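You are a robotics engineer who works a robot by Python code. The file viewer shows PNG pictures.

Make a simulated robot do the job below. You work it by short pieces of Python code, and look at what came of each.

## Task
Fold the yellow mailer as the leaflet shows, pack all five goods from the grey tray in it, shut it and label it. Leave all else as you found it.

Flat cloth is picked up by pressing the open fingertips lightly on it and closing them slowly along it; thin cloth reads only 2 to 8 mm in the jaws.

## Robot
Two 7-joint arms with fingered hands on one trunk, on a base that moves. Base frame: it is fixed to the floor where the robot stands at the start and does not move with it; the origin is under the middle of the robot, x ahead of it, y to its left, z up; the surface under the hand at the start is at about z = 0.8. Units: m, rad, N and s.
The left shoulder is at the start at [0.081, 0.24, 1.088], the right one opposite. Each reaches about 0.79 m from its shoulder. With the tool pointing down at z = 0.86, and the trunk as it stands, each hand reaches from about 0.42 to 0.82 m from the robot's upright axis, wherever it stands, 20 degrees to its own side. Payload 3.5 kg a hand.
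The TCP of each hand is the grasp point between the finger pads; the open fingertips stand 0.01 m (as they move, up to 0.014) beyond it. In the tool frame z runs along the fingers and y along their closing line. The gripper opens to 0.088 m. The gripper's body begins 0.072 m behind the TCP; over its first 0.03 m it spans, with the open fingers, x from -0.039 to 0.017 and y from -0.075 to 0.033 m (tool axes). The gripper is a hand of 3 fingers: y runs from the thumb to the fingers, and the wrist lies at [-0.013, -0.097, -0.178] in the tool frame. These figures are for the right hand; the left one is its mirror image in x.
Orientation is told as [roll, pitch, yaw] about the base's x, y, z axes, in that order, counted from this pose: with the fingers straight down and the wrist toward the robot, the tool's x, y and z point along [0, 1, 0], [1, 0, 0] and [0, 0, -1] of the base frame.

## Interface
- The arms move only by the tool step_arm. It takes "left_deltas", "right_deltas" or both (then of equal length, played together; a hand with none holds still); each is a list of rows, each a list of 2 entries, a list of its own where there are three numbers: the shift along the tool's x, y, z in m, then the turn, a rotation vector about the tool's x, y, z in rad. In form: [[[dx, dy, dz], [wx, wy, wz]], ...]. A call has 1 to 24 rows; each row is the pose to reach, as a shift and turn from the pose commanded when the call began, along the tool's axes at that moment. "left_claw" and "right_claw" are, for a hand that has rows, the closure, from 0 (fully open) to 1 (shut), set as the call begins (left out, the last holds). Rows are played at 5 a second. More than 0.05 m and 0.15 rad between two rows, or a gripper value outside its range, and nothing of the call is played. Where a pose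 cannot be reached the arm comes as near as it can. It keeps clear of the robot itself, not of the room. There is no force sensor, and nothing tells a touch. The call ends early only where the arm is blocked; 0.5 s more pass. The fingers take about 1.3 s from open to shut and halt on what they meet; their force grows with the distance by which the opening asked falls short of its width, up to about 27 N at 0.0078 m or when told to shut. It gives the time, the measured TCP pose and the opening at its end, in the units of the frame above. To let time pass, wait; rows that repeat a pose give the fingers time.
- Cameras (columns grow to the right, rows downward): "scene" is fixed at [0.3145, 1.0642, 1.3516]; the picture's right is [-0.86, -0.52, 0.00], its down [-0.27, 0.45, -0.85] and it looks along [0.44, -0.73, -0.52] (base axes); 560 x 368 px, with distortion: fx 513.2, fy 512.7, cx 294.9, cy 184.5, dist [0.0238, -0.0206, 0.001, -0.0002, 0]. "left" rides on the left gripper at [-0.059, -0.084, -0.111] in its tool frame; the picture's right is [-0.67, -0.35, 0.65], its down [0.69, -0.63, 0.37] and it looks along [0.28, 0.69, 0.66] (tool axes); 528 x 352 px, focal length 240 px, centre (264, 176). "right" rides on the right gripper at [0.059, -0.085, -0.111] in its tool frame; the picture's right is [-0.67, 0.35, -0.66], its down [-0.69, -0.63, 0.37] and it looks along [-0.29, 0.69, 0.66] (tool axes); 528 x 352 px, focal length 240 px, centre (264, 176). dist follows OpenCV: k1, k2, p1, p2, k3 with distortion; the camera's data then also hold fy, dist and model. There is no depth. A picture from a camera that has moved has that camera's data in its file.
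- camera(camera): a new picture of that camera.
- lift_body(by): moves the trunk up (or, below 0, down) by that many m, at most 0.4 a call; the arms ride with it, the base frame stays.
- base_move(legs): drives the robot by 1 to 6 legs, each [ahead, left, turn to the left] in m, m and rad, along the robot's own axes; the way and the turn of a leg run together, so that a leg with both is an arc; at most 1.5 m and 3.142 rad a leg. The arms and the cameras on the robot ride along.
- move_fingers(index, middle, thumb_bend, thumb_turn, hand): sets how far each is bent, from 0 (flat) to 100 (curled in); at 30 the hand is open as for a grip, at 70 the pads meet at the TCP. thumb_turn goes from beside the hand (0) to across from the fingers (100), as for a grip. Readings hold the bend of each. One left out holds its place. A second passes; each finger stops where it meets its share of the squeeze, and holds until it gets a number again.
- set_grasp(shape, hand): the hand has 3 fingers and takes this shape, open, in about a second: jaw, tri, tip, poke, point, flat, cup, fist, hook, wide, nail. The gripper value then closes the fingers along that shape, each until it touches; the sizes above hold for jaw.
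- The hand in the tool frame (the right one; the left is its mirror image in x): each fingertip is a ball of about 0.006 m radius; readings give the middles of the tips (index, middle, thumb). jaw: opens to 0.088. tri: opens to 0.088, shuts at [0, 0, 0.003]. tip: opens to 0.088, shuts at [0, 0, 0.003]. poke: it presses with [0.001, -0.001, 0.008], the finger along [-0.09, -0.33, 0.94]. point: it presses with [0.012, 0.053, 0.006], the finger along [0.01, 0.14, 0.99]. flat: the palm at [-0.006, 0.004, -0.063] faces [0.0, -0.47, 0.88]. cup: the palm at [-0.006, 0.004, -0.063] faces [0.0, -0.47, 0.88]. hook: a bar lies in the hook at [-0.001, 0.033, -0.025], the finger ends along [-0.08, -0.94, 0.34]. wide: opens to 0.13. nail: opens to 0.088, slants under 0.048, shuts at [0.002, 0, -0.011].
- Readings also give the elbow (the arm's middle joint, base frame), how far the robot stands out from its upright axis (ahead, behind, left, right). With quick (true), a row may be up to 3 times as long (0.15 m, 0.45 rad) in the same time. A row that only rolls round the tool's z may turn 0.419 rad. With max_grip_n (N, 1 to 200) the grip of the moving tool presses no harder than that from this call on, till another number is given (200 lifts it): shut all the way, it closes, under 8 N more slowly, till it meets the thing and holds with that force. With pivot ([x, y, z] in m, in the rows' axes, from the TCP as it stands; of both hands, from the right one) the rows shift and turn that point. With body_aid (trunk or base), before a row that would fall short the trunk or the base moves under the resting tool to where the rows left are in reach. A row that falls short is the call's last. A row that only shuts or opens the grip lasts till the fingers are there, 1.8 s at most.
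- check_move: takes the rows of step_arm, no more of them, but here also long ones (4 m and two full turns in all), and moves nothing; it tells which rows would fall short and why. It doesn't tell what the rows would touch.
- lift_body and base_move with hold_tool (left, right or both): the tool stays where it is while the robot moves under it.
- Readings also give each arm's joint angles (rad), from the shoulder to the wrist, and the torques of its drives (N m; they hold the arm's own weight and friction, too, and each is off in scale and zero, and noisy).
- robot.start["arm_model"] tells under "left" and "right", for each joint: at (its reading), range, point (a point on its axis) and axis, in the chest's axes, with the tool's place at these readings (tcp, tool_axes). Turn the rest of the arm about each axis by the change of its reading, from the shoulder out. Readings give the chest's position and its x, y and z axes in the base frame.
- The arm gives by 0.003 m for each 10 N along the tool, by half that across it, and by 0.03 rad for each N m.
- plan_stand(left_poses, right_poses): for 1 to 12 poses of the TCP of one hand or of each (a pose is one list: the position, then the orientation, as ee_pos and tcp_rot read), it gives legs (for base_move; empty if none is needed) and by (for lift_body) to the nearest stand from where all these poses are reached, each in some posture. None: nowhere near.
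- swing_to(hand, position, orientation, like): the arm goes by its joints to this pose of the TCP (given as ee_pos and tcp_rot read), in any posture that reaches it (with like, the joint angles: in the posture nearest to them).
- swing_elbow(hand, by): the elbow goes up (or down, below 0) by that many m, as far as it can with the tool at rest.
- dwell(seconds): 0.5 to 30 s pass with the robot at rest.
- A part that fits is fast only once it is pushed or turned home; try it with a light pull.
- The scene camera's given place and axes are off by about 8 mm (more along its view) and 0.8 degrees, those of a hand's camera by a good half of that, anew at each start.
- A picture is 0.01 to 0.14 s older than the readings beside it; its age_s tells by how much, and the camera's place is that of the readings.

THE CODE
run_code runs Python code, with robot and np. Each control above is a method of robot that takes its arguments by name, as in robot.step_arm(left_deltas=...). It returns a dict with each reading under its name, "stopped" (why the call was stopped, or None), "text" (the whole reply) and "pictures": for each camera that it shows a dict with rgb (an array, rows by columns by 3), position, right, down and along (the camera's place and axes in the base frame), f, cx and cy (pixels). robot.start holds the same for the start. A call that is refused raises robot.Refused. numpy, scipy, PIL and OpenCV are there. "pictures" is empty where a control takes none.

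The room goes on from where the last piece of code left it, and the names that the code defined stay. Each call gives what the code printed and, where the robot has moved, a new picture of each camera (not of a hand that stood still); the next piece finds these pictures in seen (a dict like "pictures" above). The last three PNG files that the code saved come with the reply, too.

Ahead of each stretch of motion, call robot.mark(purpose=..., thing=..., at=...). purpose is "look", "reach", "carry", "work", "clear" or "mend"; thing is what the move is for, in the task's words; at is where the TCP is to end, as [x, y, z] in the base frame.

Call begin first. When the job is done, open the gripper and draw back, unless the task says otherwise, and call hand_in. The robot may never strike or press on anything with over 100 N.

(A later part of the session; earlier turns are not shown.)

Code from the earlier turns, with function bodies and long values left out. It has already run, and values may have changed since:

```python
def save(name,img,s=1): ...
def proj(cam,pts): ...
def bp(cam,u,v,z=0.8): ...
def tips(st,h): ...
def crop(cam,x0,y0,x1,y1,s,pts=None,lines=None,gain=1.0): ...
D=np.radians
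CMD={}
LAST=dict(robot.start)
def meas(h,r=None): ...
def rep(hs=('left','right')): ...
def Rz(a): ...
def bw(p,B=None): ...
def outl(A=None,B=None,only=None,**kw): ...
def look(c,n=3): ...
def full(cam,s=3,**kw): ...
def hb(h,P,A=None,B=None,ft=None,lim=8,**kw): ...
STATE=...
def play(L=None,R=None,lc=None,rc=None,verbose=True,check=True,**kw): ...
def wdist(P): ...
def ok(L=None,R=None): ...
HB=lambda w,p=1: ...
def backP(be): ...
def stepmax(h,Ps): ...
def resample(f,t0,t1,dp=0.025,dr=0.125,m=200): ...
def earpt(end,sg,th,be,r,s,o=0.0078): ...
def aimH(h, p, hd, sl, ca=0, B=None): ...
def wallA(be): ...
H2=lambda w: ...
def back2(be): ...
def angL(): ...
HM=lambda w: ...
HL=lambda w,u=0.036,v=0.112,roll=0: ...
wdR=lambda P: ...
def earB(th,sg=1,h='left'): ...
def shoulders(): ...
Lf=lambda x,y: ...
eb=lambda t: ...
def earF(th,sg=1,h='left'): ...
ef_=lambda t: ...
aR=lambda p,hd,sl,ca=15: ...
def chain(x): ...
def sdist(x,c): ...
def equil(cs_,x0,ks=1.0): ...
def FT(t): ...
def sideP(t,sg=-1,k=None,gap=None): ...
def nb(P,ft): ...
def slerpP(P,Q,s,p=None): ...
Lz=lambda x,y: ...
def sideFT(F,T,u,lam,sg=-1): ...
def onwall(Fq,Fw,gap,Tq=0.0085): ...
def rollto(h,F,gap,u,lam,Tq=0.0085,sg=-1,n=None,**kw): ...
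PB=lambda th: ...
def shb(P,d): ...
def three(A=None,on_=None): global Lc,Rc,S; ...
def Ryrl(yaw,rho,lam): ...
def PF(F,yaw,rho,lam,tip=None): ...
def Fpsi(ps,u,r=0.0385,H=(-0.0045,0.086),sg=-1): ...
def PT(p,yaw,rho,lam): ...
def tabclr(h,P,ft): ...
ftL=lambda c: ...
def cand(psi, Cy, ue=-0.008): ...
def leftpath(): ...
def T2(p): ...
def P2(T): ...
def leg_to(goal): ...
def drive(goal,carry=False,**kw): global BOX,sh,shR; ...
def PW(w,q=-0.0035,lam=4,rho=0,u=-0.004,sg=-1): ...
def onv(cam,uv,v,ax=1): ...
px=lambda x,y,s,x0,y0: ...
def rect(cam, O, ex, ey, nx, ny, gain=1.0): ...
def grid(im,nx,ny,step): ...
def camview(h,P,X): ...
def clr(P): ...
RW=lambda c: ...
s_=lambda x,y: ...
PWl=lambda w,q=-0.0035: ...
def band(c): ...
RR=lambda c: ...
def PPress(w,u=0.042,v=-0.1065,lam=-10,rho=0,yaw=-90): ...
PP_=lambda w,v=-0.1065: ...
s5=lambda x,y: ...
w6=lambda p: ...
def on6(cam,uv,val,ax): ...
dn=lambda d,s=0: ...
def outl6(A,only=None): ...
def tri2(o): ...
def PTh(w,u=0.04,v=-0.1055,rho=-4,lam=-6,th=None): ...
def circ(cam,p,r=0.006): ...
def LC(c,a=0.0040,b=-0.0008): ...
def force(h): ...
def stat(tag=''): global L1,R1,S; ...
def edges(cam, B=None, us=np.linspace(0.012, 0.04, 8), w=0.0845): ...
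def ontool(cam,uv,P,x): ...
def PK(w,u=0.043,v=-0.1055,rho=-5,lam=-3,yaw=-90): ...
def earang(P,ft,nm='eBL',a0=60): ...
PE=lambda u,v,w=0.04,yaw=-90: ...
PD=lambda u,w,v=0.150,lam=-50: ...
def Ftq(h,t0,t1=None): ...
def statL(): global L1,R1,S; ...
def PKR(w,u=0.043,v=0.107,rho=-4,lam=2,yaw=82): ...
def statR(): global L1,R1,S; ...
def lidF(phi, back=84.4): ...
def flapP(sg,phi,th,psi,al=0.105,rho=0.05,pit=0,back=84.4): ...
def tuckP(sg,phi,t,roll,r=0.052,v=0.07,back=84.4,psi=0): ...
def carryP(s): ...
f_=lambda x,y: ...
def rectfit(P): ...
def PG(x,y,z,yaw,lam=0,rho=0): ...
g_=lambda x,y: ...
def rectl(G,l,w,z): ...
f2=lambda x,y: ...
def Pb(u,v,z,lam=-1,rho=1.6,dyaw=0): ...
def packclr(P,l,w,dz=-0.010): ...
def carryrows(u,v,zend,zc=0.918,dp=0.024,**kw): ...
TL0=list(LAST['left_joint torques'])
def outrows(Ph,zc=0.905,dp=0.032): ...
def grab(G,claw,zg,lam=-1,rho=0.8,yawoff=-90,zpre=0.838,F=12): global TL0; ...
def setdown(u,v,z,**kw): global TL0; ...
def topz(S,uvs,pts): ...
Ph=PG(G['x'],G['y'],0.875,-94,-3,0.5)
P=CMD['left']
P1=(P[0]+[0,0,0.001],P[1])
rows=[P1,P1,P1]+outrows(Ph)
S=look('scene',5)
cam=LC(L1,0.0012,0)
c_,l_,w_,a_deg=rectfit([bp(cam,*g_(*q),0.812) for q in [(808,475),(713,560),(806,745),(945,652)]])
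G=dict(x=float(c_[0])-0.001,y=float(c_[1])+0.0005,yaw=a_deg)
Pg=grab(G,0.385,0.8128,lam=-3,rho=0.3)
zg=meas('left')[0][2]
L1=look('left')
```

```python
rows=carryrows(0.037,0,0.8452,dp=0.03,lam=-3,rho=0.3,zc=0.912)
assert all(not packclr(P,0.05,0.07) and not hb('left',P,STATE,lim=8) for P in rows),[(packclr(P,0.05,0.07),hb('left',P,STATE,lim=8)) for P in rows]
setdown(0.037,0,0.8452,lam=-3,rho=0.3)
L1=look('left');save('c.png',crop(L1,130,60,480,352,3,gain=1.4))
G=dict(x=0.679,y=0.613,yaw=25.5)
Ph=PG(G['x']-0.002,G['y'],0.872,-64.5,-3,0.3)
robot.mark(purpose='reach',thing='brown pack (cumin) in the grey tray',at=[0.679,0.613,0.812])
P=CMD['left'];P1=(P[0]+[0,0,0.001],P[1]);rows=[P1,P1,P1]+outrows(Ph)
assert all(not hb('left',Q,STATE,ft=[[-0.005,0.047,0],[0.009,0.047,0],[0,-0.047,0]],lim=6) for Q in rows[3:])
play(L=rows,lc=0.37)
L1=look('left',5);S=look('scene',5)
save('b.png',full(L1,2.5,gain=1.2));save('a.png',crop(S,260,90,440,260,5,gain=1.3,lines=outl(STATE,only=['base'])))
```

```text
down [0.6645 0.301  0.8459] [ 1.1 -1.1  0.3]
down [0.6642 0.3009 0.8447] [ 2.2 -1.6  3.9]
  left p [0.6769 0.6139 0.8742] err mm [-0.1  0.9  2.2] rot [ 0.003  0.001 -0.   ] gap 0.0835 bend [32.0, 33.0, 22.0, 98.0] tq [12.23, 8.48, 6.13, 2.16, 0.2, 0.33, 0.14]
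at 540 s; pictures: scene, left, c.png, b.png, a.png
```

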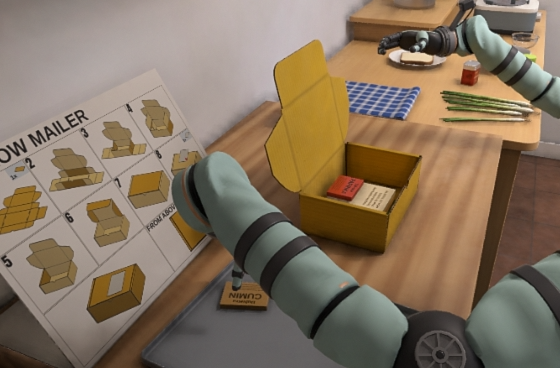

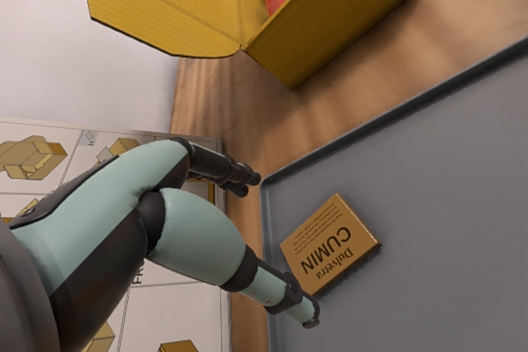

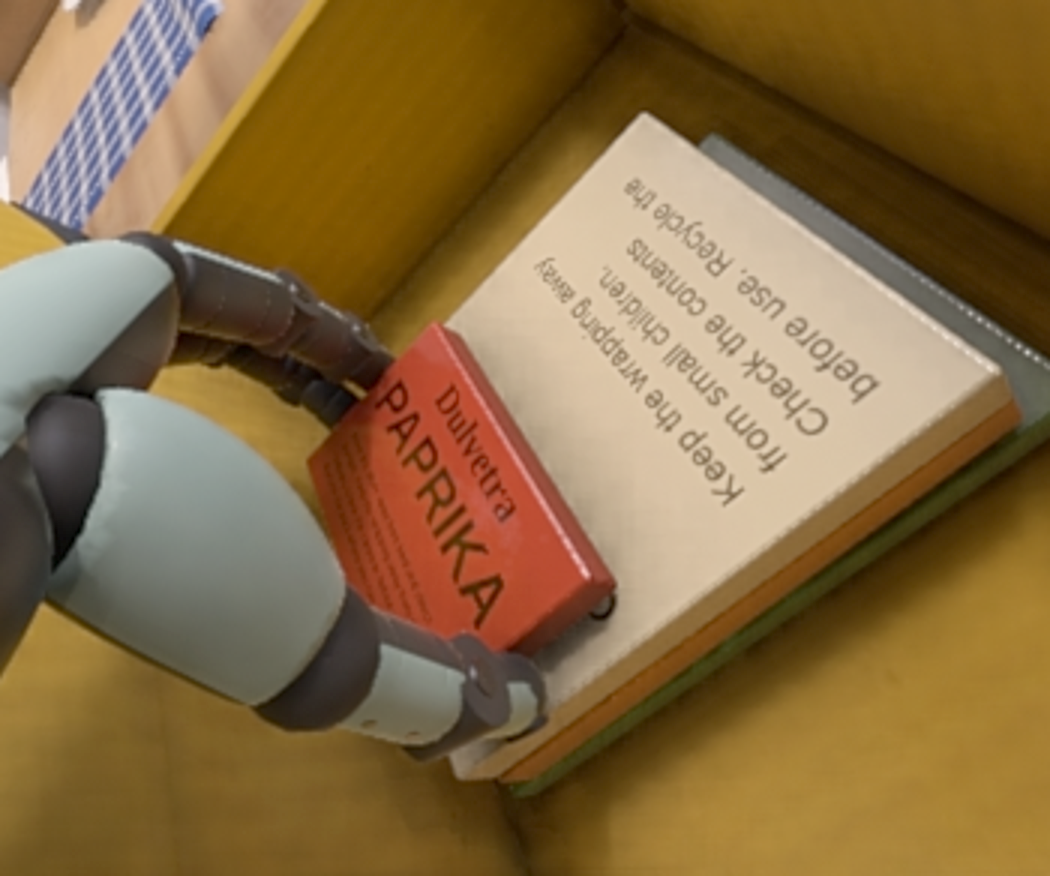

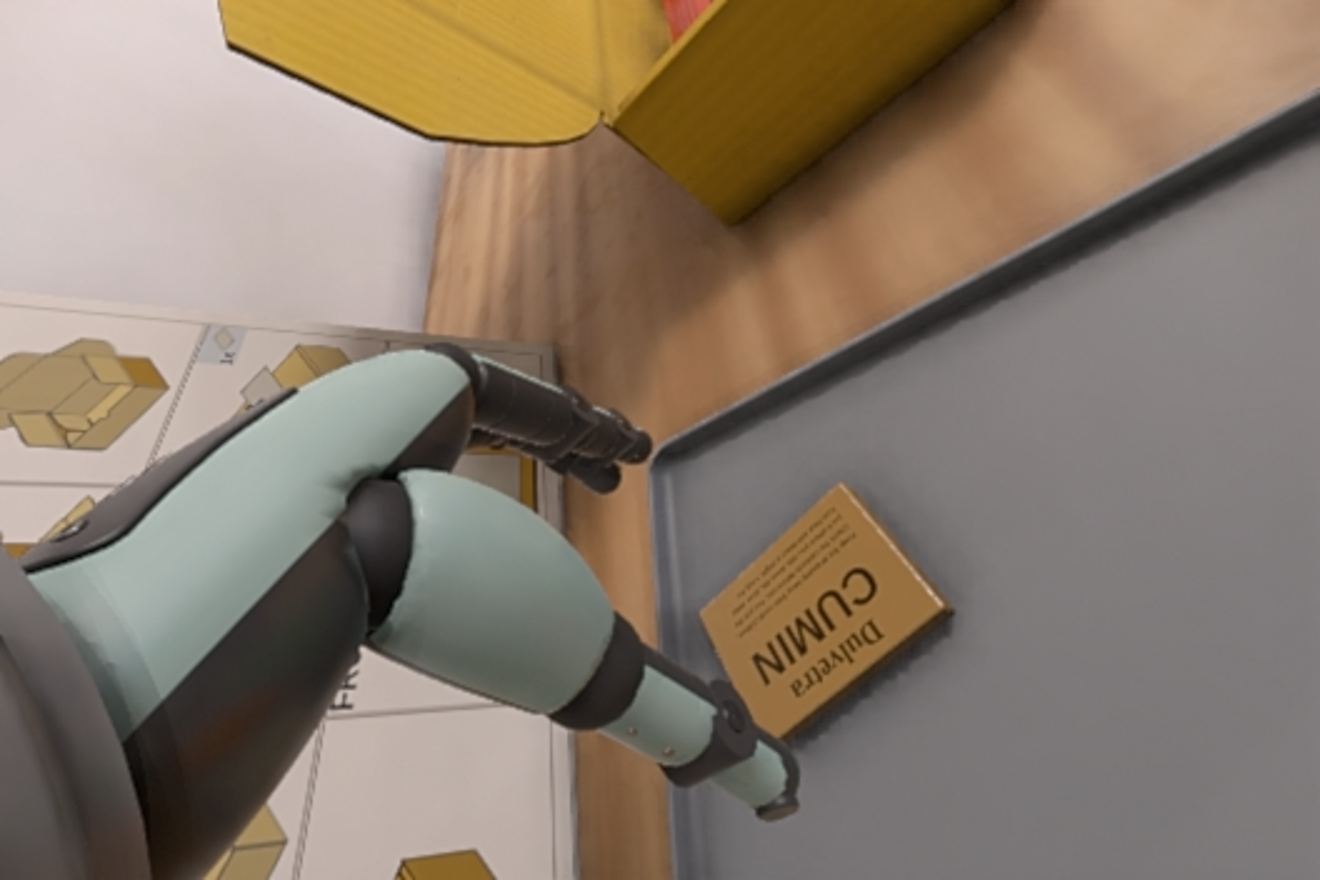

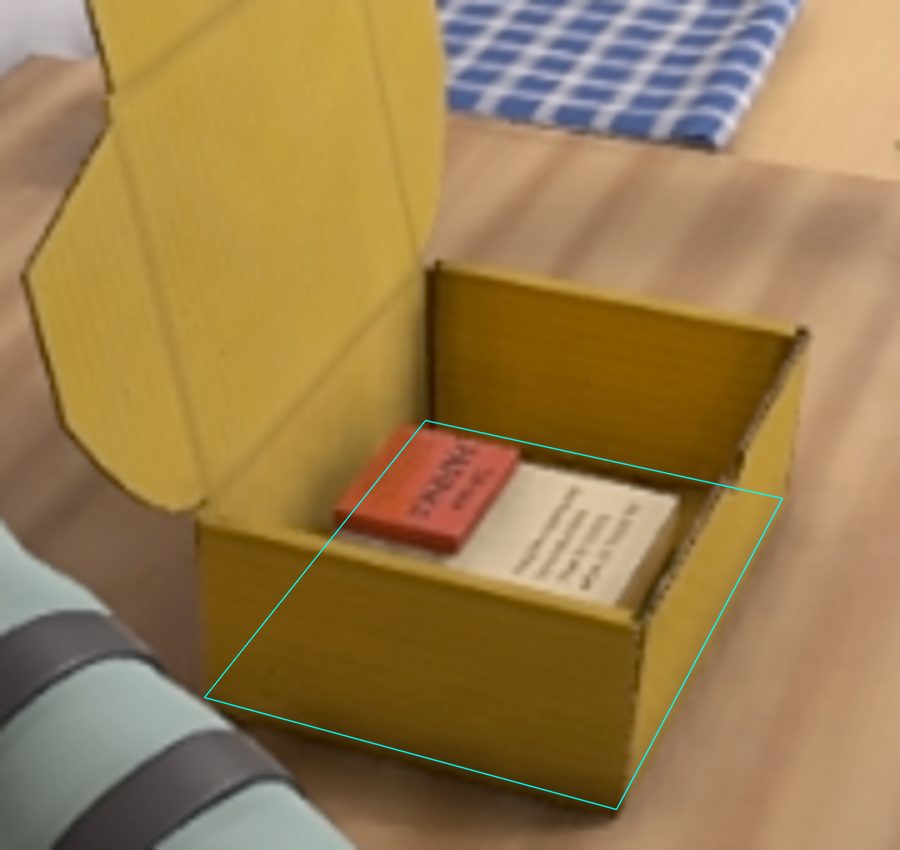

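```python
import inspect
L1=look('left');S0=look('scene')
cam=LC(L1,0.0012,0)
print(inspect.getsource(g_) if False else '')
P=[bp(cam,*g_(*q),0.811) for q in [(841,483),(699,612),(778,738),(948,608)]]
print(np.round(P,4),rectfit(P))
save('a.png',full(L1,2.5));save('b.png',full(S0,2.5));rep()
```

```text
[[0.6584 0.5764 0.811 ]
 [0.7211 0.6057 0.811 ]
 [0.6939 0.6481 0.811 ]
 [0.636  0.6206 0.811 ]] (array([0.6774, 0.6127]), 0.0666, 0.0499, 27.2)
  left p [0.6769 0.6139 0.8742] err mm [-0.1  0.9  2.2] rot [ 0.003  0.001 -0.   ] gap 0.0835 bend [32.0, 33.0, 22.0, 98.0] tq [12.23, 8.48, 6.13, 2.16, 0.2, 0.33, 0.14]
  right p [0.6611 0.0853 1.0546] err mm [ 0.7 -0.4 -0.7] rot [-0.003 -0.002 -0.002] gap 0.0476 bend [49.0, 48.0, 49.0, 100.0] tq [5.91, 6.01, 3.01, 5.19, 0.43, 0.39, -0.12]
at 540 s; pictures: a.png, b.png
```

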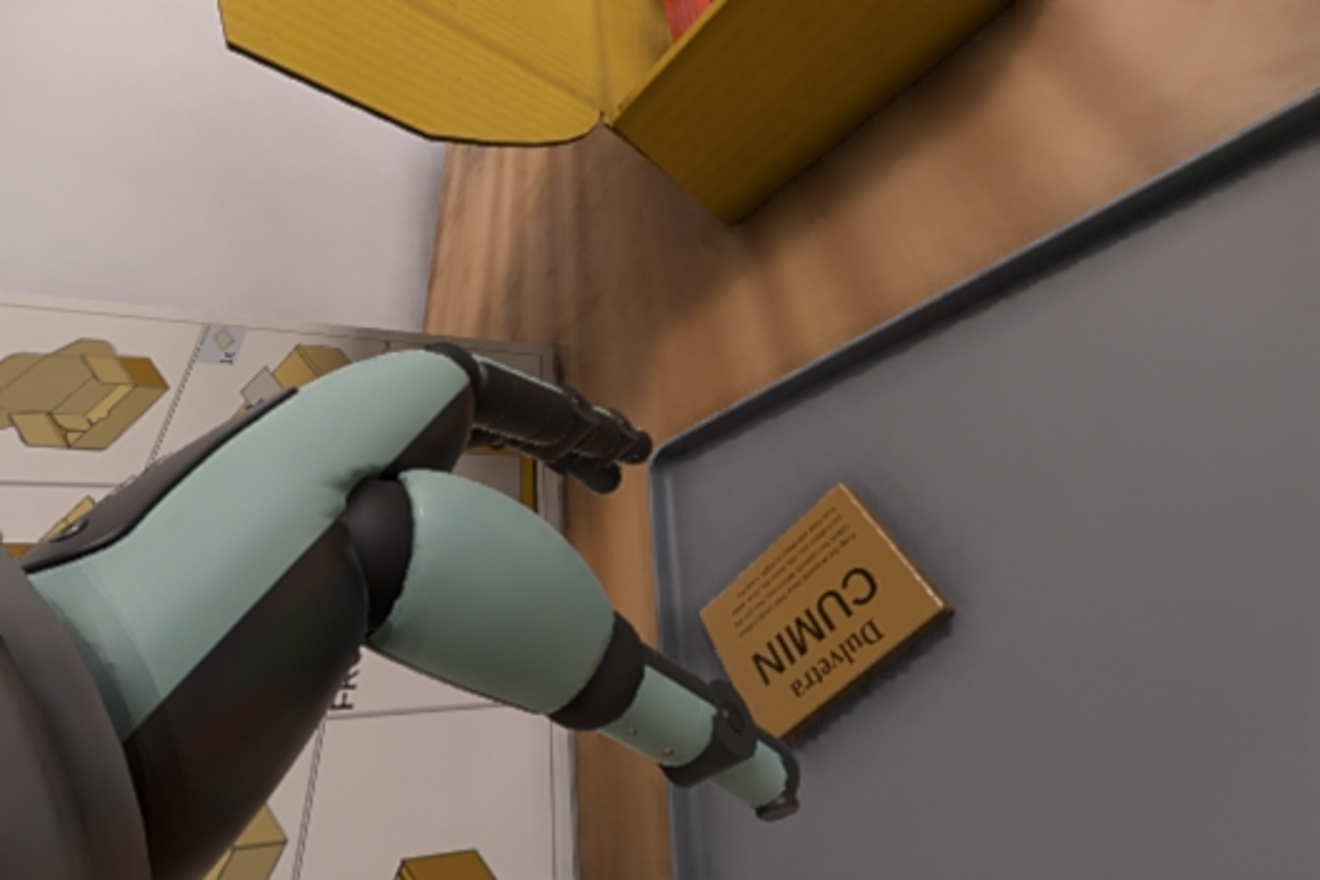

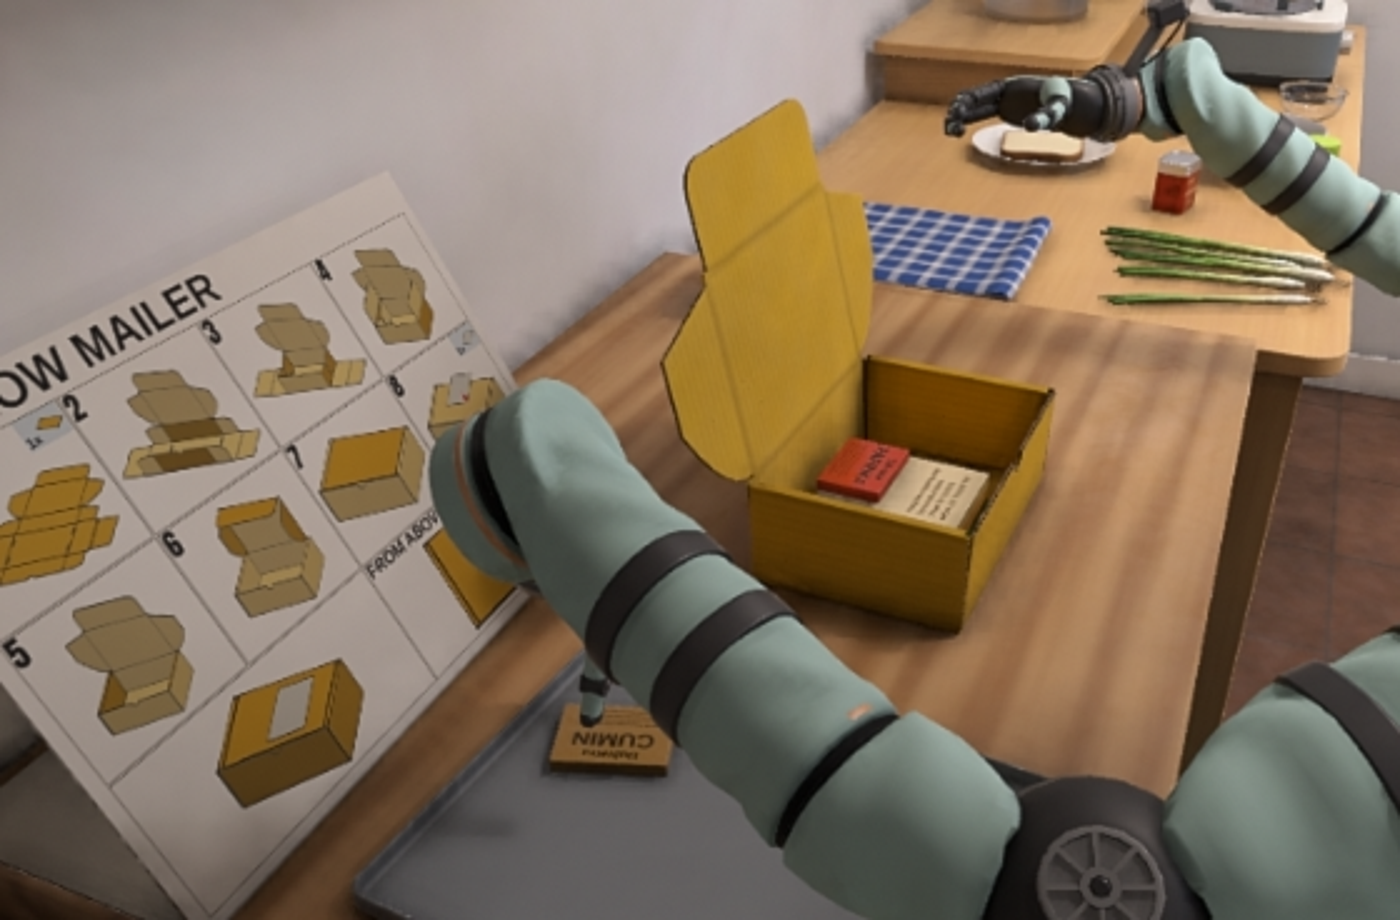

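```python
G=dict(x=0.6786,y=0.6131,yaw=25.6)
robot.mark(purpose='reach',thing='cumin pack',at=[G['x'],G['y'],0.812])
Pg=grab(G,0.54,0.812,lam=-3,rho=0.3,F=10)
L1=look('left');S0=look('scene');save('a.png',full(L1,2.5));save('b.png',crop(S0,180,240,320,340,7))
```

```text
left p [0.6778 0.6134 0.8392] err mm [-0.8  0.3  1.2] rot [ 0.003  0.001 -0.002] gap 0.0635 bend [42.0, 42.0, 41.0, 99.0] tq [11.75, 7.97, 5.38, 2.08, 0.25, 0.32, 0.09]
tips in pack frame [[-0.0052, -0.0359, 0.8348], [0.0087, -0.0356, 0.8352], [-0.0001, 0.0392, 0.8371]]
  left p [0.6801 0.6128 0.8132] err mm [0.7 0.  2.4] rot [ 0.002  0.    -0.002] gap 0.0609 bend [43.0, 43.0, 42.0, 99.0] tq [10.8, 7.7, 4.43, 2.06, 0.16, -0.04, 0.13]
tips in pack frame [[-0.0027, -0.0367, 0.8098], [0.0106, -0.0362, 0.8106], [0.002, 0.0357, 0.8101]] [ 1.8 -0.   1.4]
at 542 s; pictures: scene, left, a.png, b.png
```

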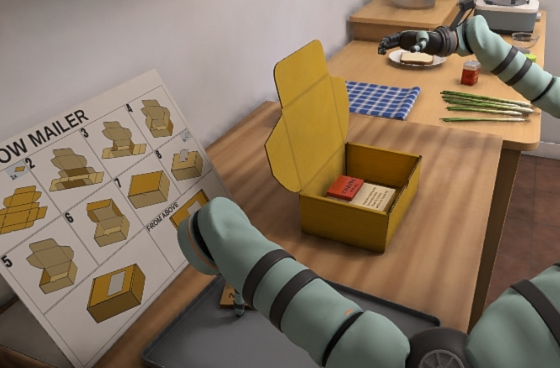

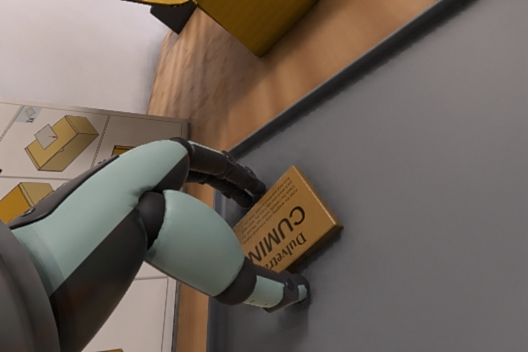

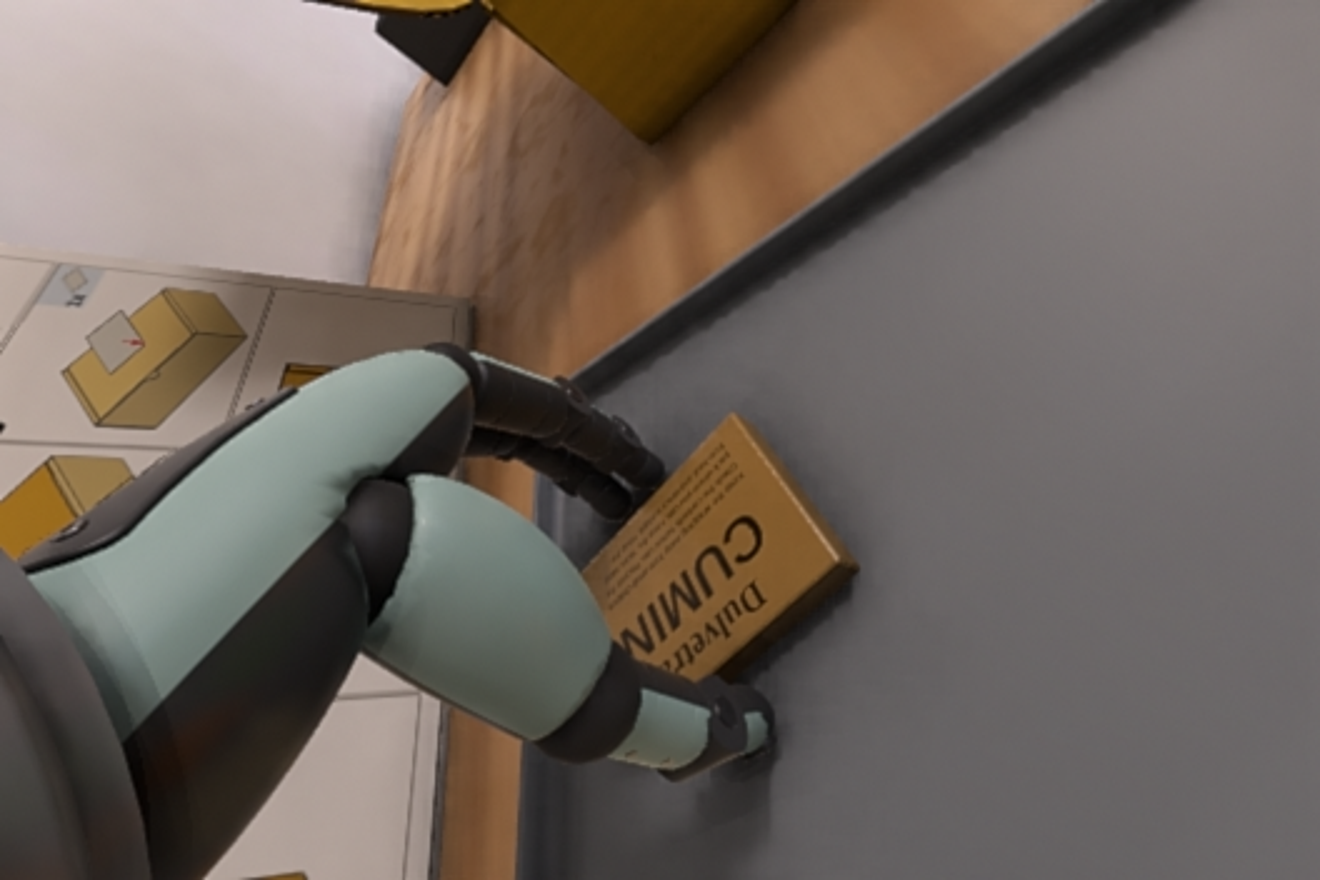

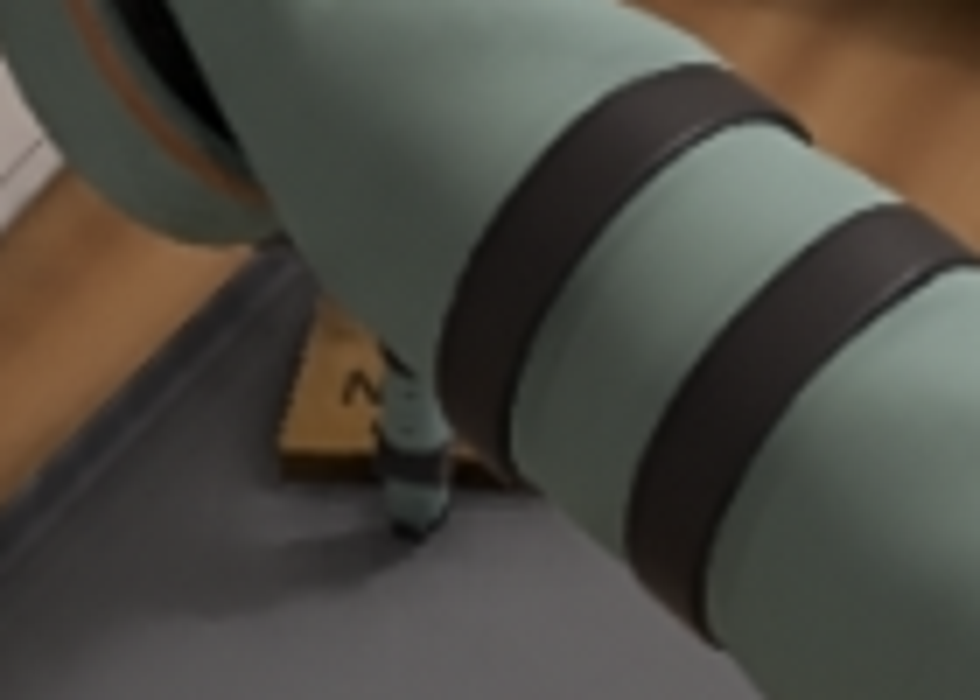

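```python
play(L=[Pg(0.8118)]*3,lc=1.0,max_grip_n=10)
tp=tips(LAST,'left');print(np.round((tp-[G['x'],G['y'],0])@Rz(D(G['yaw'])),4).tolist(),Ftq('left',TL0)[0])
L1=look('left');save('a.png',full(L1,2.5))
```

```text
left p [0.6793 0.6135 0.8136] err mm [-0.1  0.7  3. ] rot [ 0.    -0.    -0.002] gap 0.0494 bend [50.0, 50.0, 46.0, 100.0] tq [9.15, 8.13, 4.47, 1.53, -0.24, -0.28, 0.04]
[[-0.0041, -0.0281, 0.8105], [0.01, -0.0275, 0.8109], [0.0011, 0.0335, 0.8101]] [ 2.  -1.7  2.7]
at 543 s; pictures: scene, left, a.png
```

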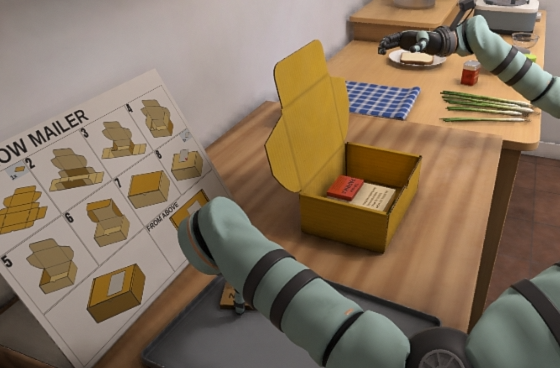

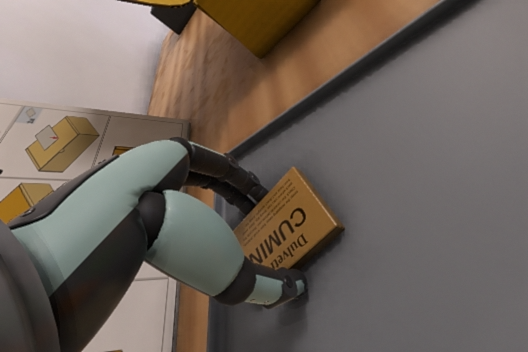

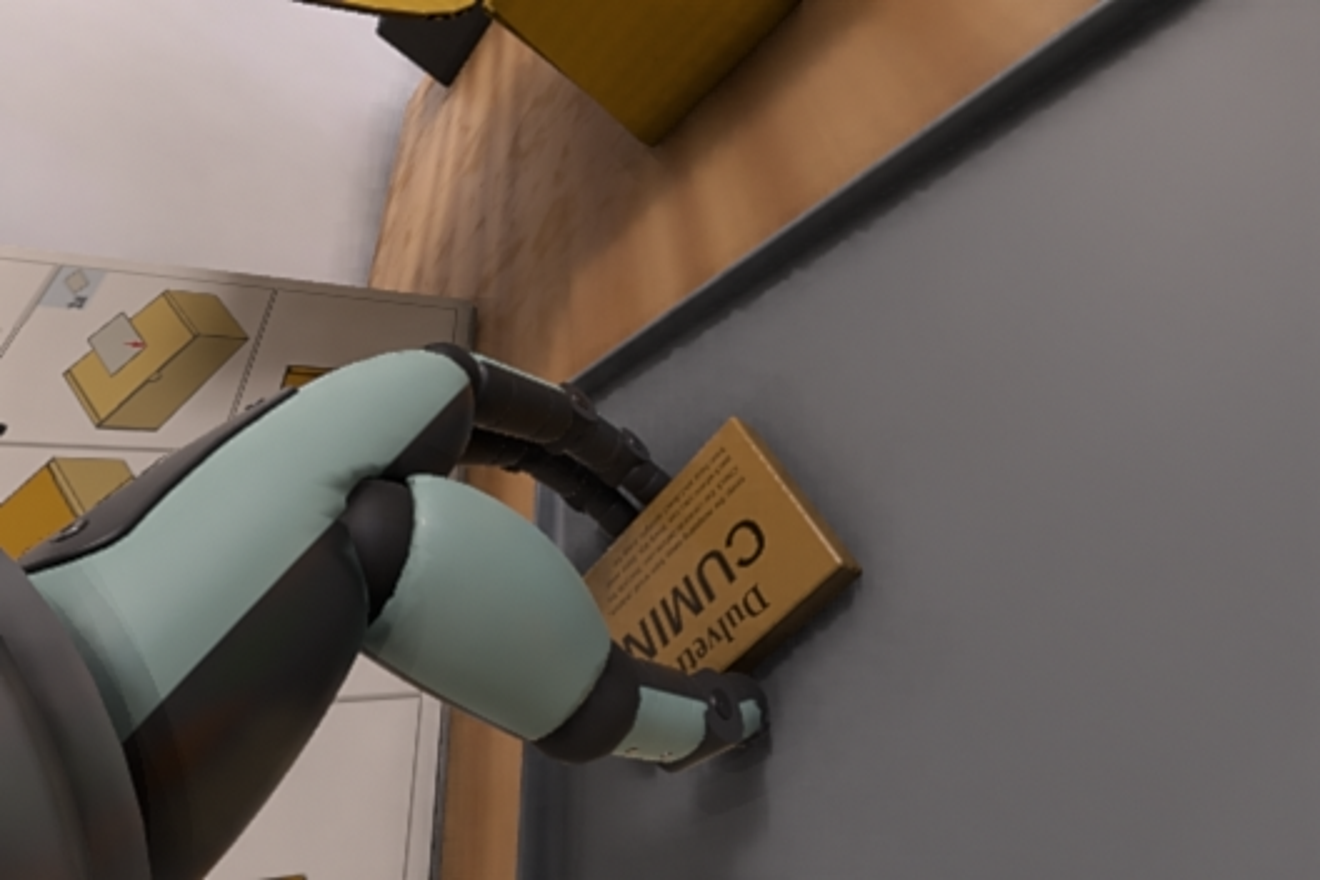

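```python
robot.mark(purpose='carry',thing='cumin pack',at=list(np.r_[bw((-0.0235,0,0))[:2],0.845]))
play(L=[Pg(z) for z in (0.817,0.824,0.834)])
tp=tips(LAST,'left');print(np.round((tp-[G['x'],G['y'],0])@Rz(D(G['yaw'])),4).tolist())
L1=look('left');S0=look('scene');save('a.png',full(L1,2.5));save('b.png',crop(S0,180,240,320,340,7))
```

```text
left p [0.6791 0.6135 0.8348] err mm [-0.3  0.7  2. ] rot [ 0.004  0.001 -0.002] gap 0.0433 bend [52.0, 52.0, 50.0, 100.0] tq [12.42, 8.39, 5.56, 2.7, 0.24, 0.35, 0.15]
[[-0.005, -0.0259, 0.8314], [0.0105, -0.0256, 0.8323], [0.0027, 0.0323, 0.8328]]
at 544 s; pictures: scene, left, a.png, b.png
```

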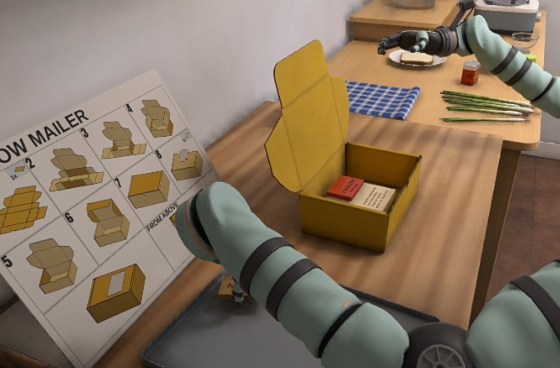

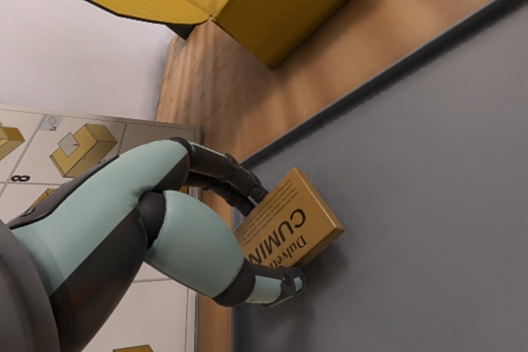

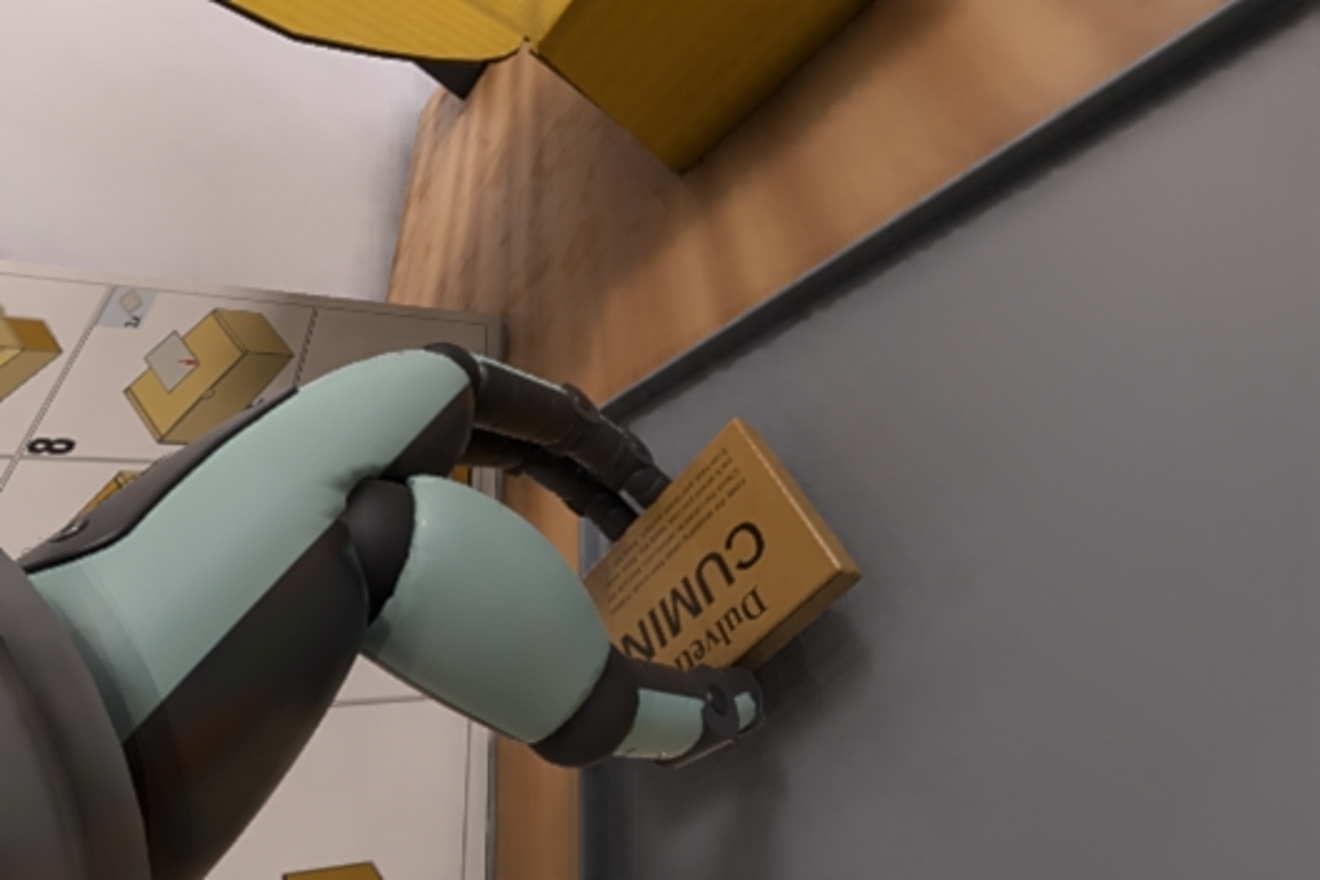

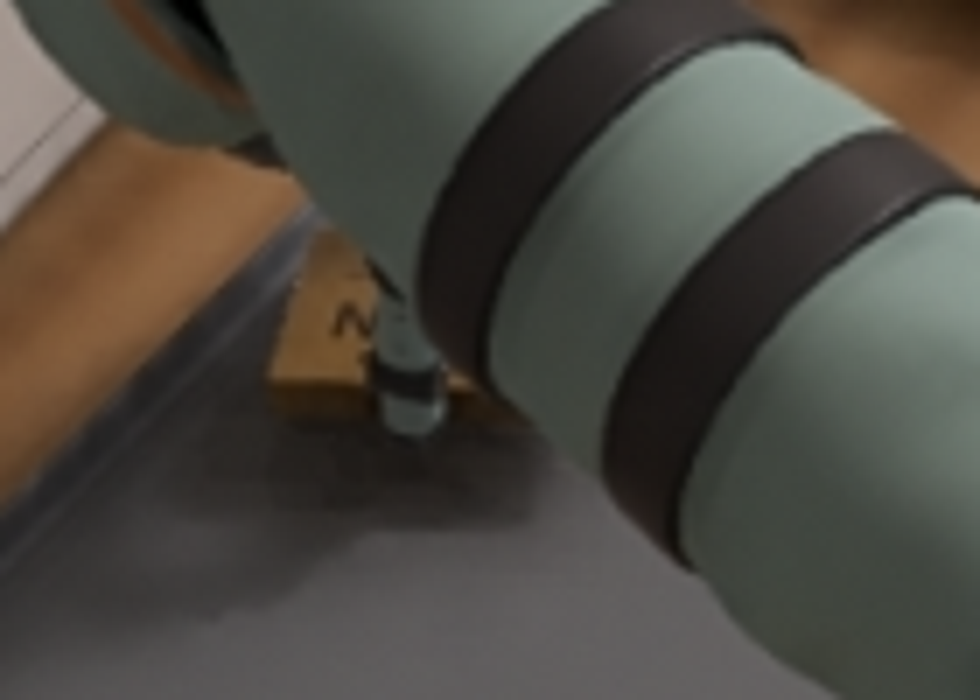

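```python
rows=carryrows(-0.025,0,0.845,dp=0.03,lam=-3,rho=0.3)
print(ok(L=rows),[packclr(P,0.069,0.049,-0.008) for P in rows])
setdown(-0.025,0,0.8452,lam=-3,rho=0.3)
L1=look('left');S0=look('scene');save('a.png',full(L1,2.5));save('b.png',crop(S0,270,120,440,270,6));rep(['left'])
```

```text
OK [{}, {}, {}, {}, {}, {}, {}, {}, {}, {}, {}, {}, {}, {}, {}, {}, {}]
down [0.6037 0.2973 0.845 ] [-0.7  1.7  1.8]
  left p [0.6037 0.2973 0.845 ] err mm [-0.5  0.3  1. ] rot [ 0.006 -0.001  0.002] gap 0.0432 bend [53.0, 52.0, 49.0, 100.0] tq [12.69, 2.6, 5.69, 2.23, 0.11, 0.27, 0.1]
at 550 s; pictures: scene, left, a.png, b.png
```

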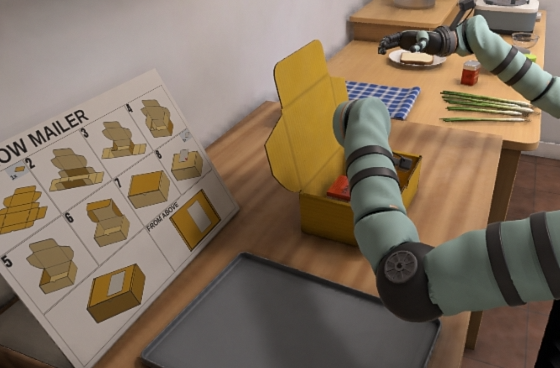

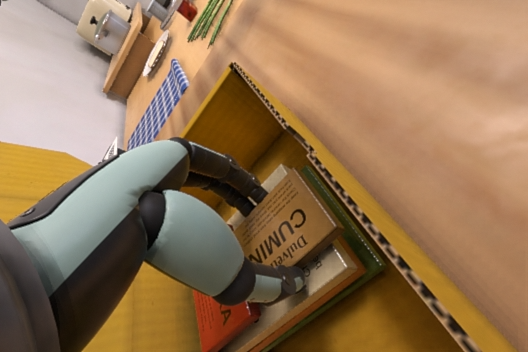

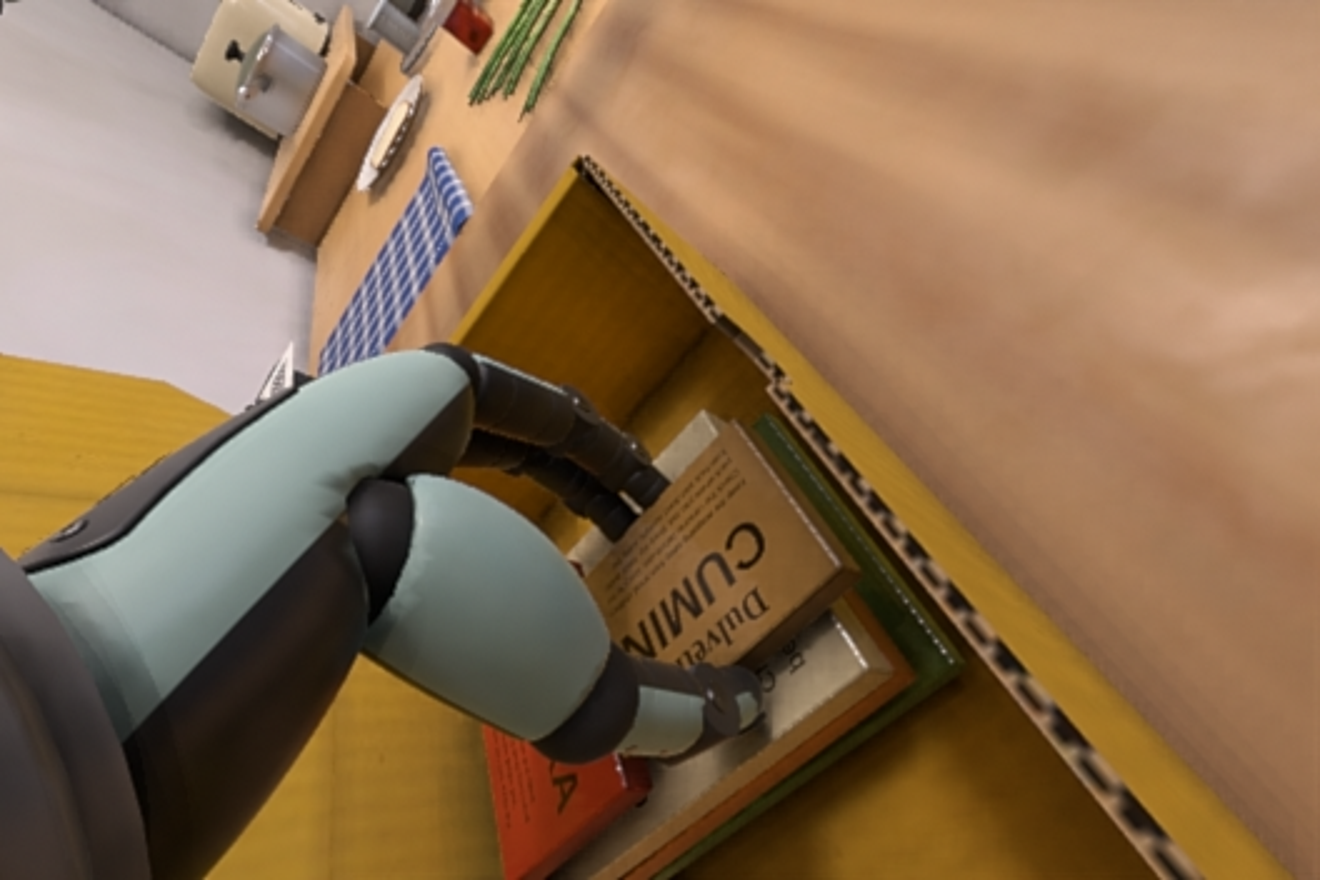

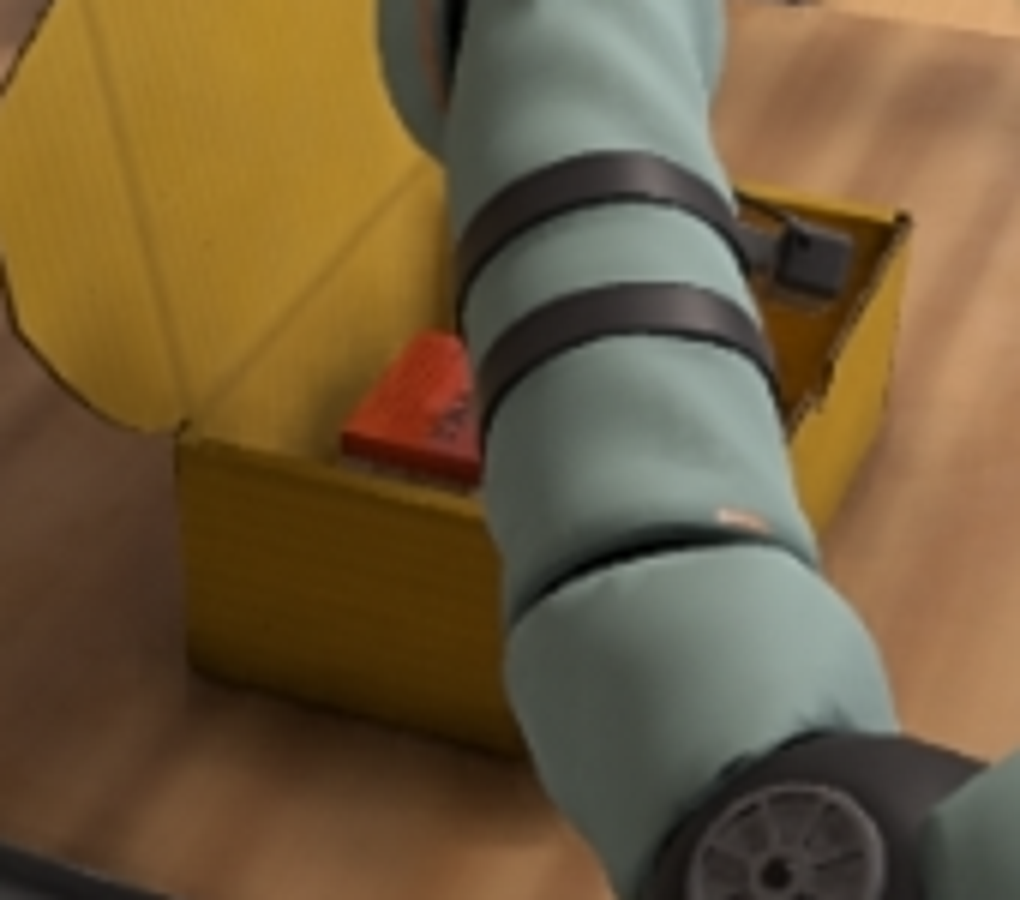

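```python
robot.mark(purpose='clear',thing='cumin pack',at=list(CMD['left'][0]))
play(L=[Pb(-0.025,0,CMD['left'][0][2]+d,lam=-3,rho=0.3) for d in (0,0,0.001)],lc=0.52)
L1=look('left');save('a.png',full(L1,2.5))
```

```text
left p [0.6037 0.2974 0.8448] err mm [-0.5  0.4 -0.2] rot [ 0.005 -0.004  0.002] gap 0.0625 bend [41.0, 42.0, 41.0, 99.0] tq [13.12, 2.94, 5.73, 2.34, 0.15, 0.31, 0.11]
at 551 s; pictures: scene, left, a.png
```

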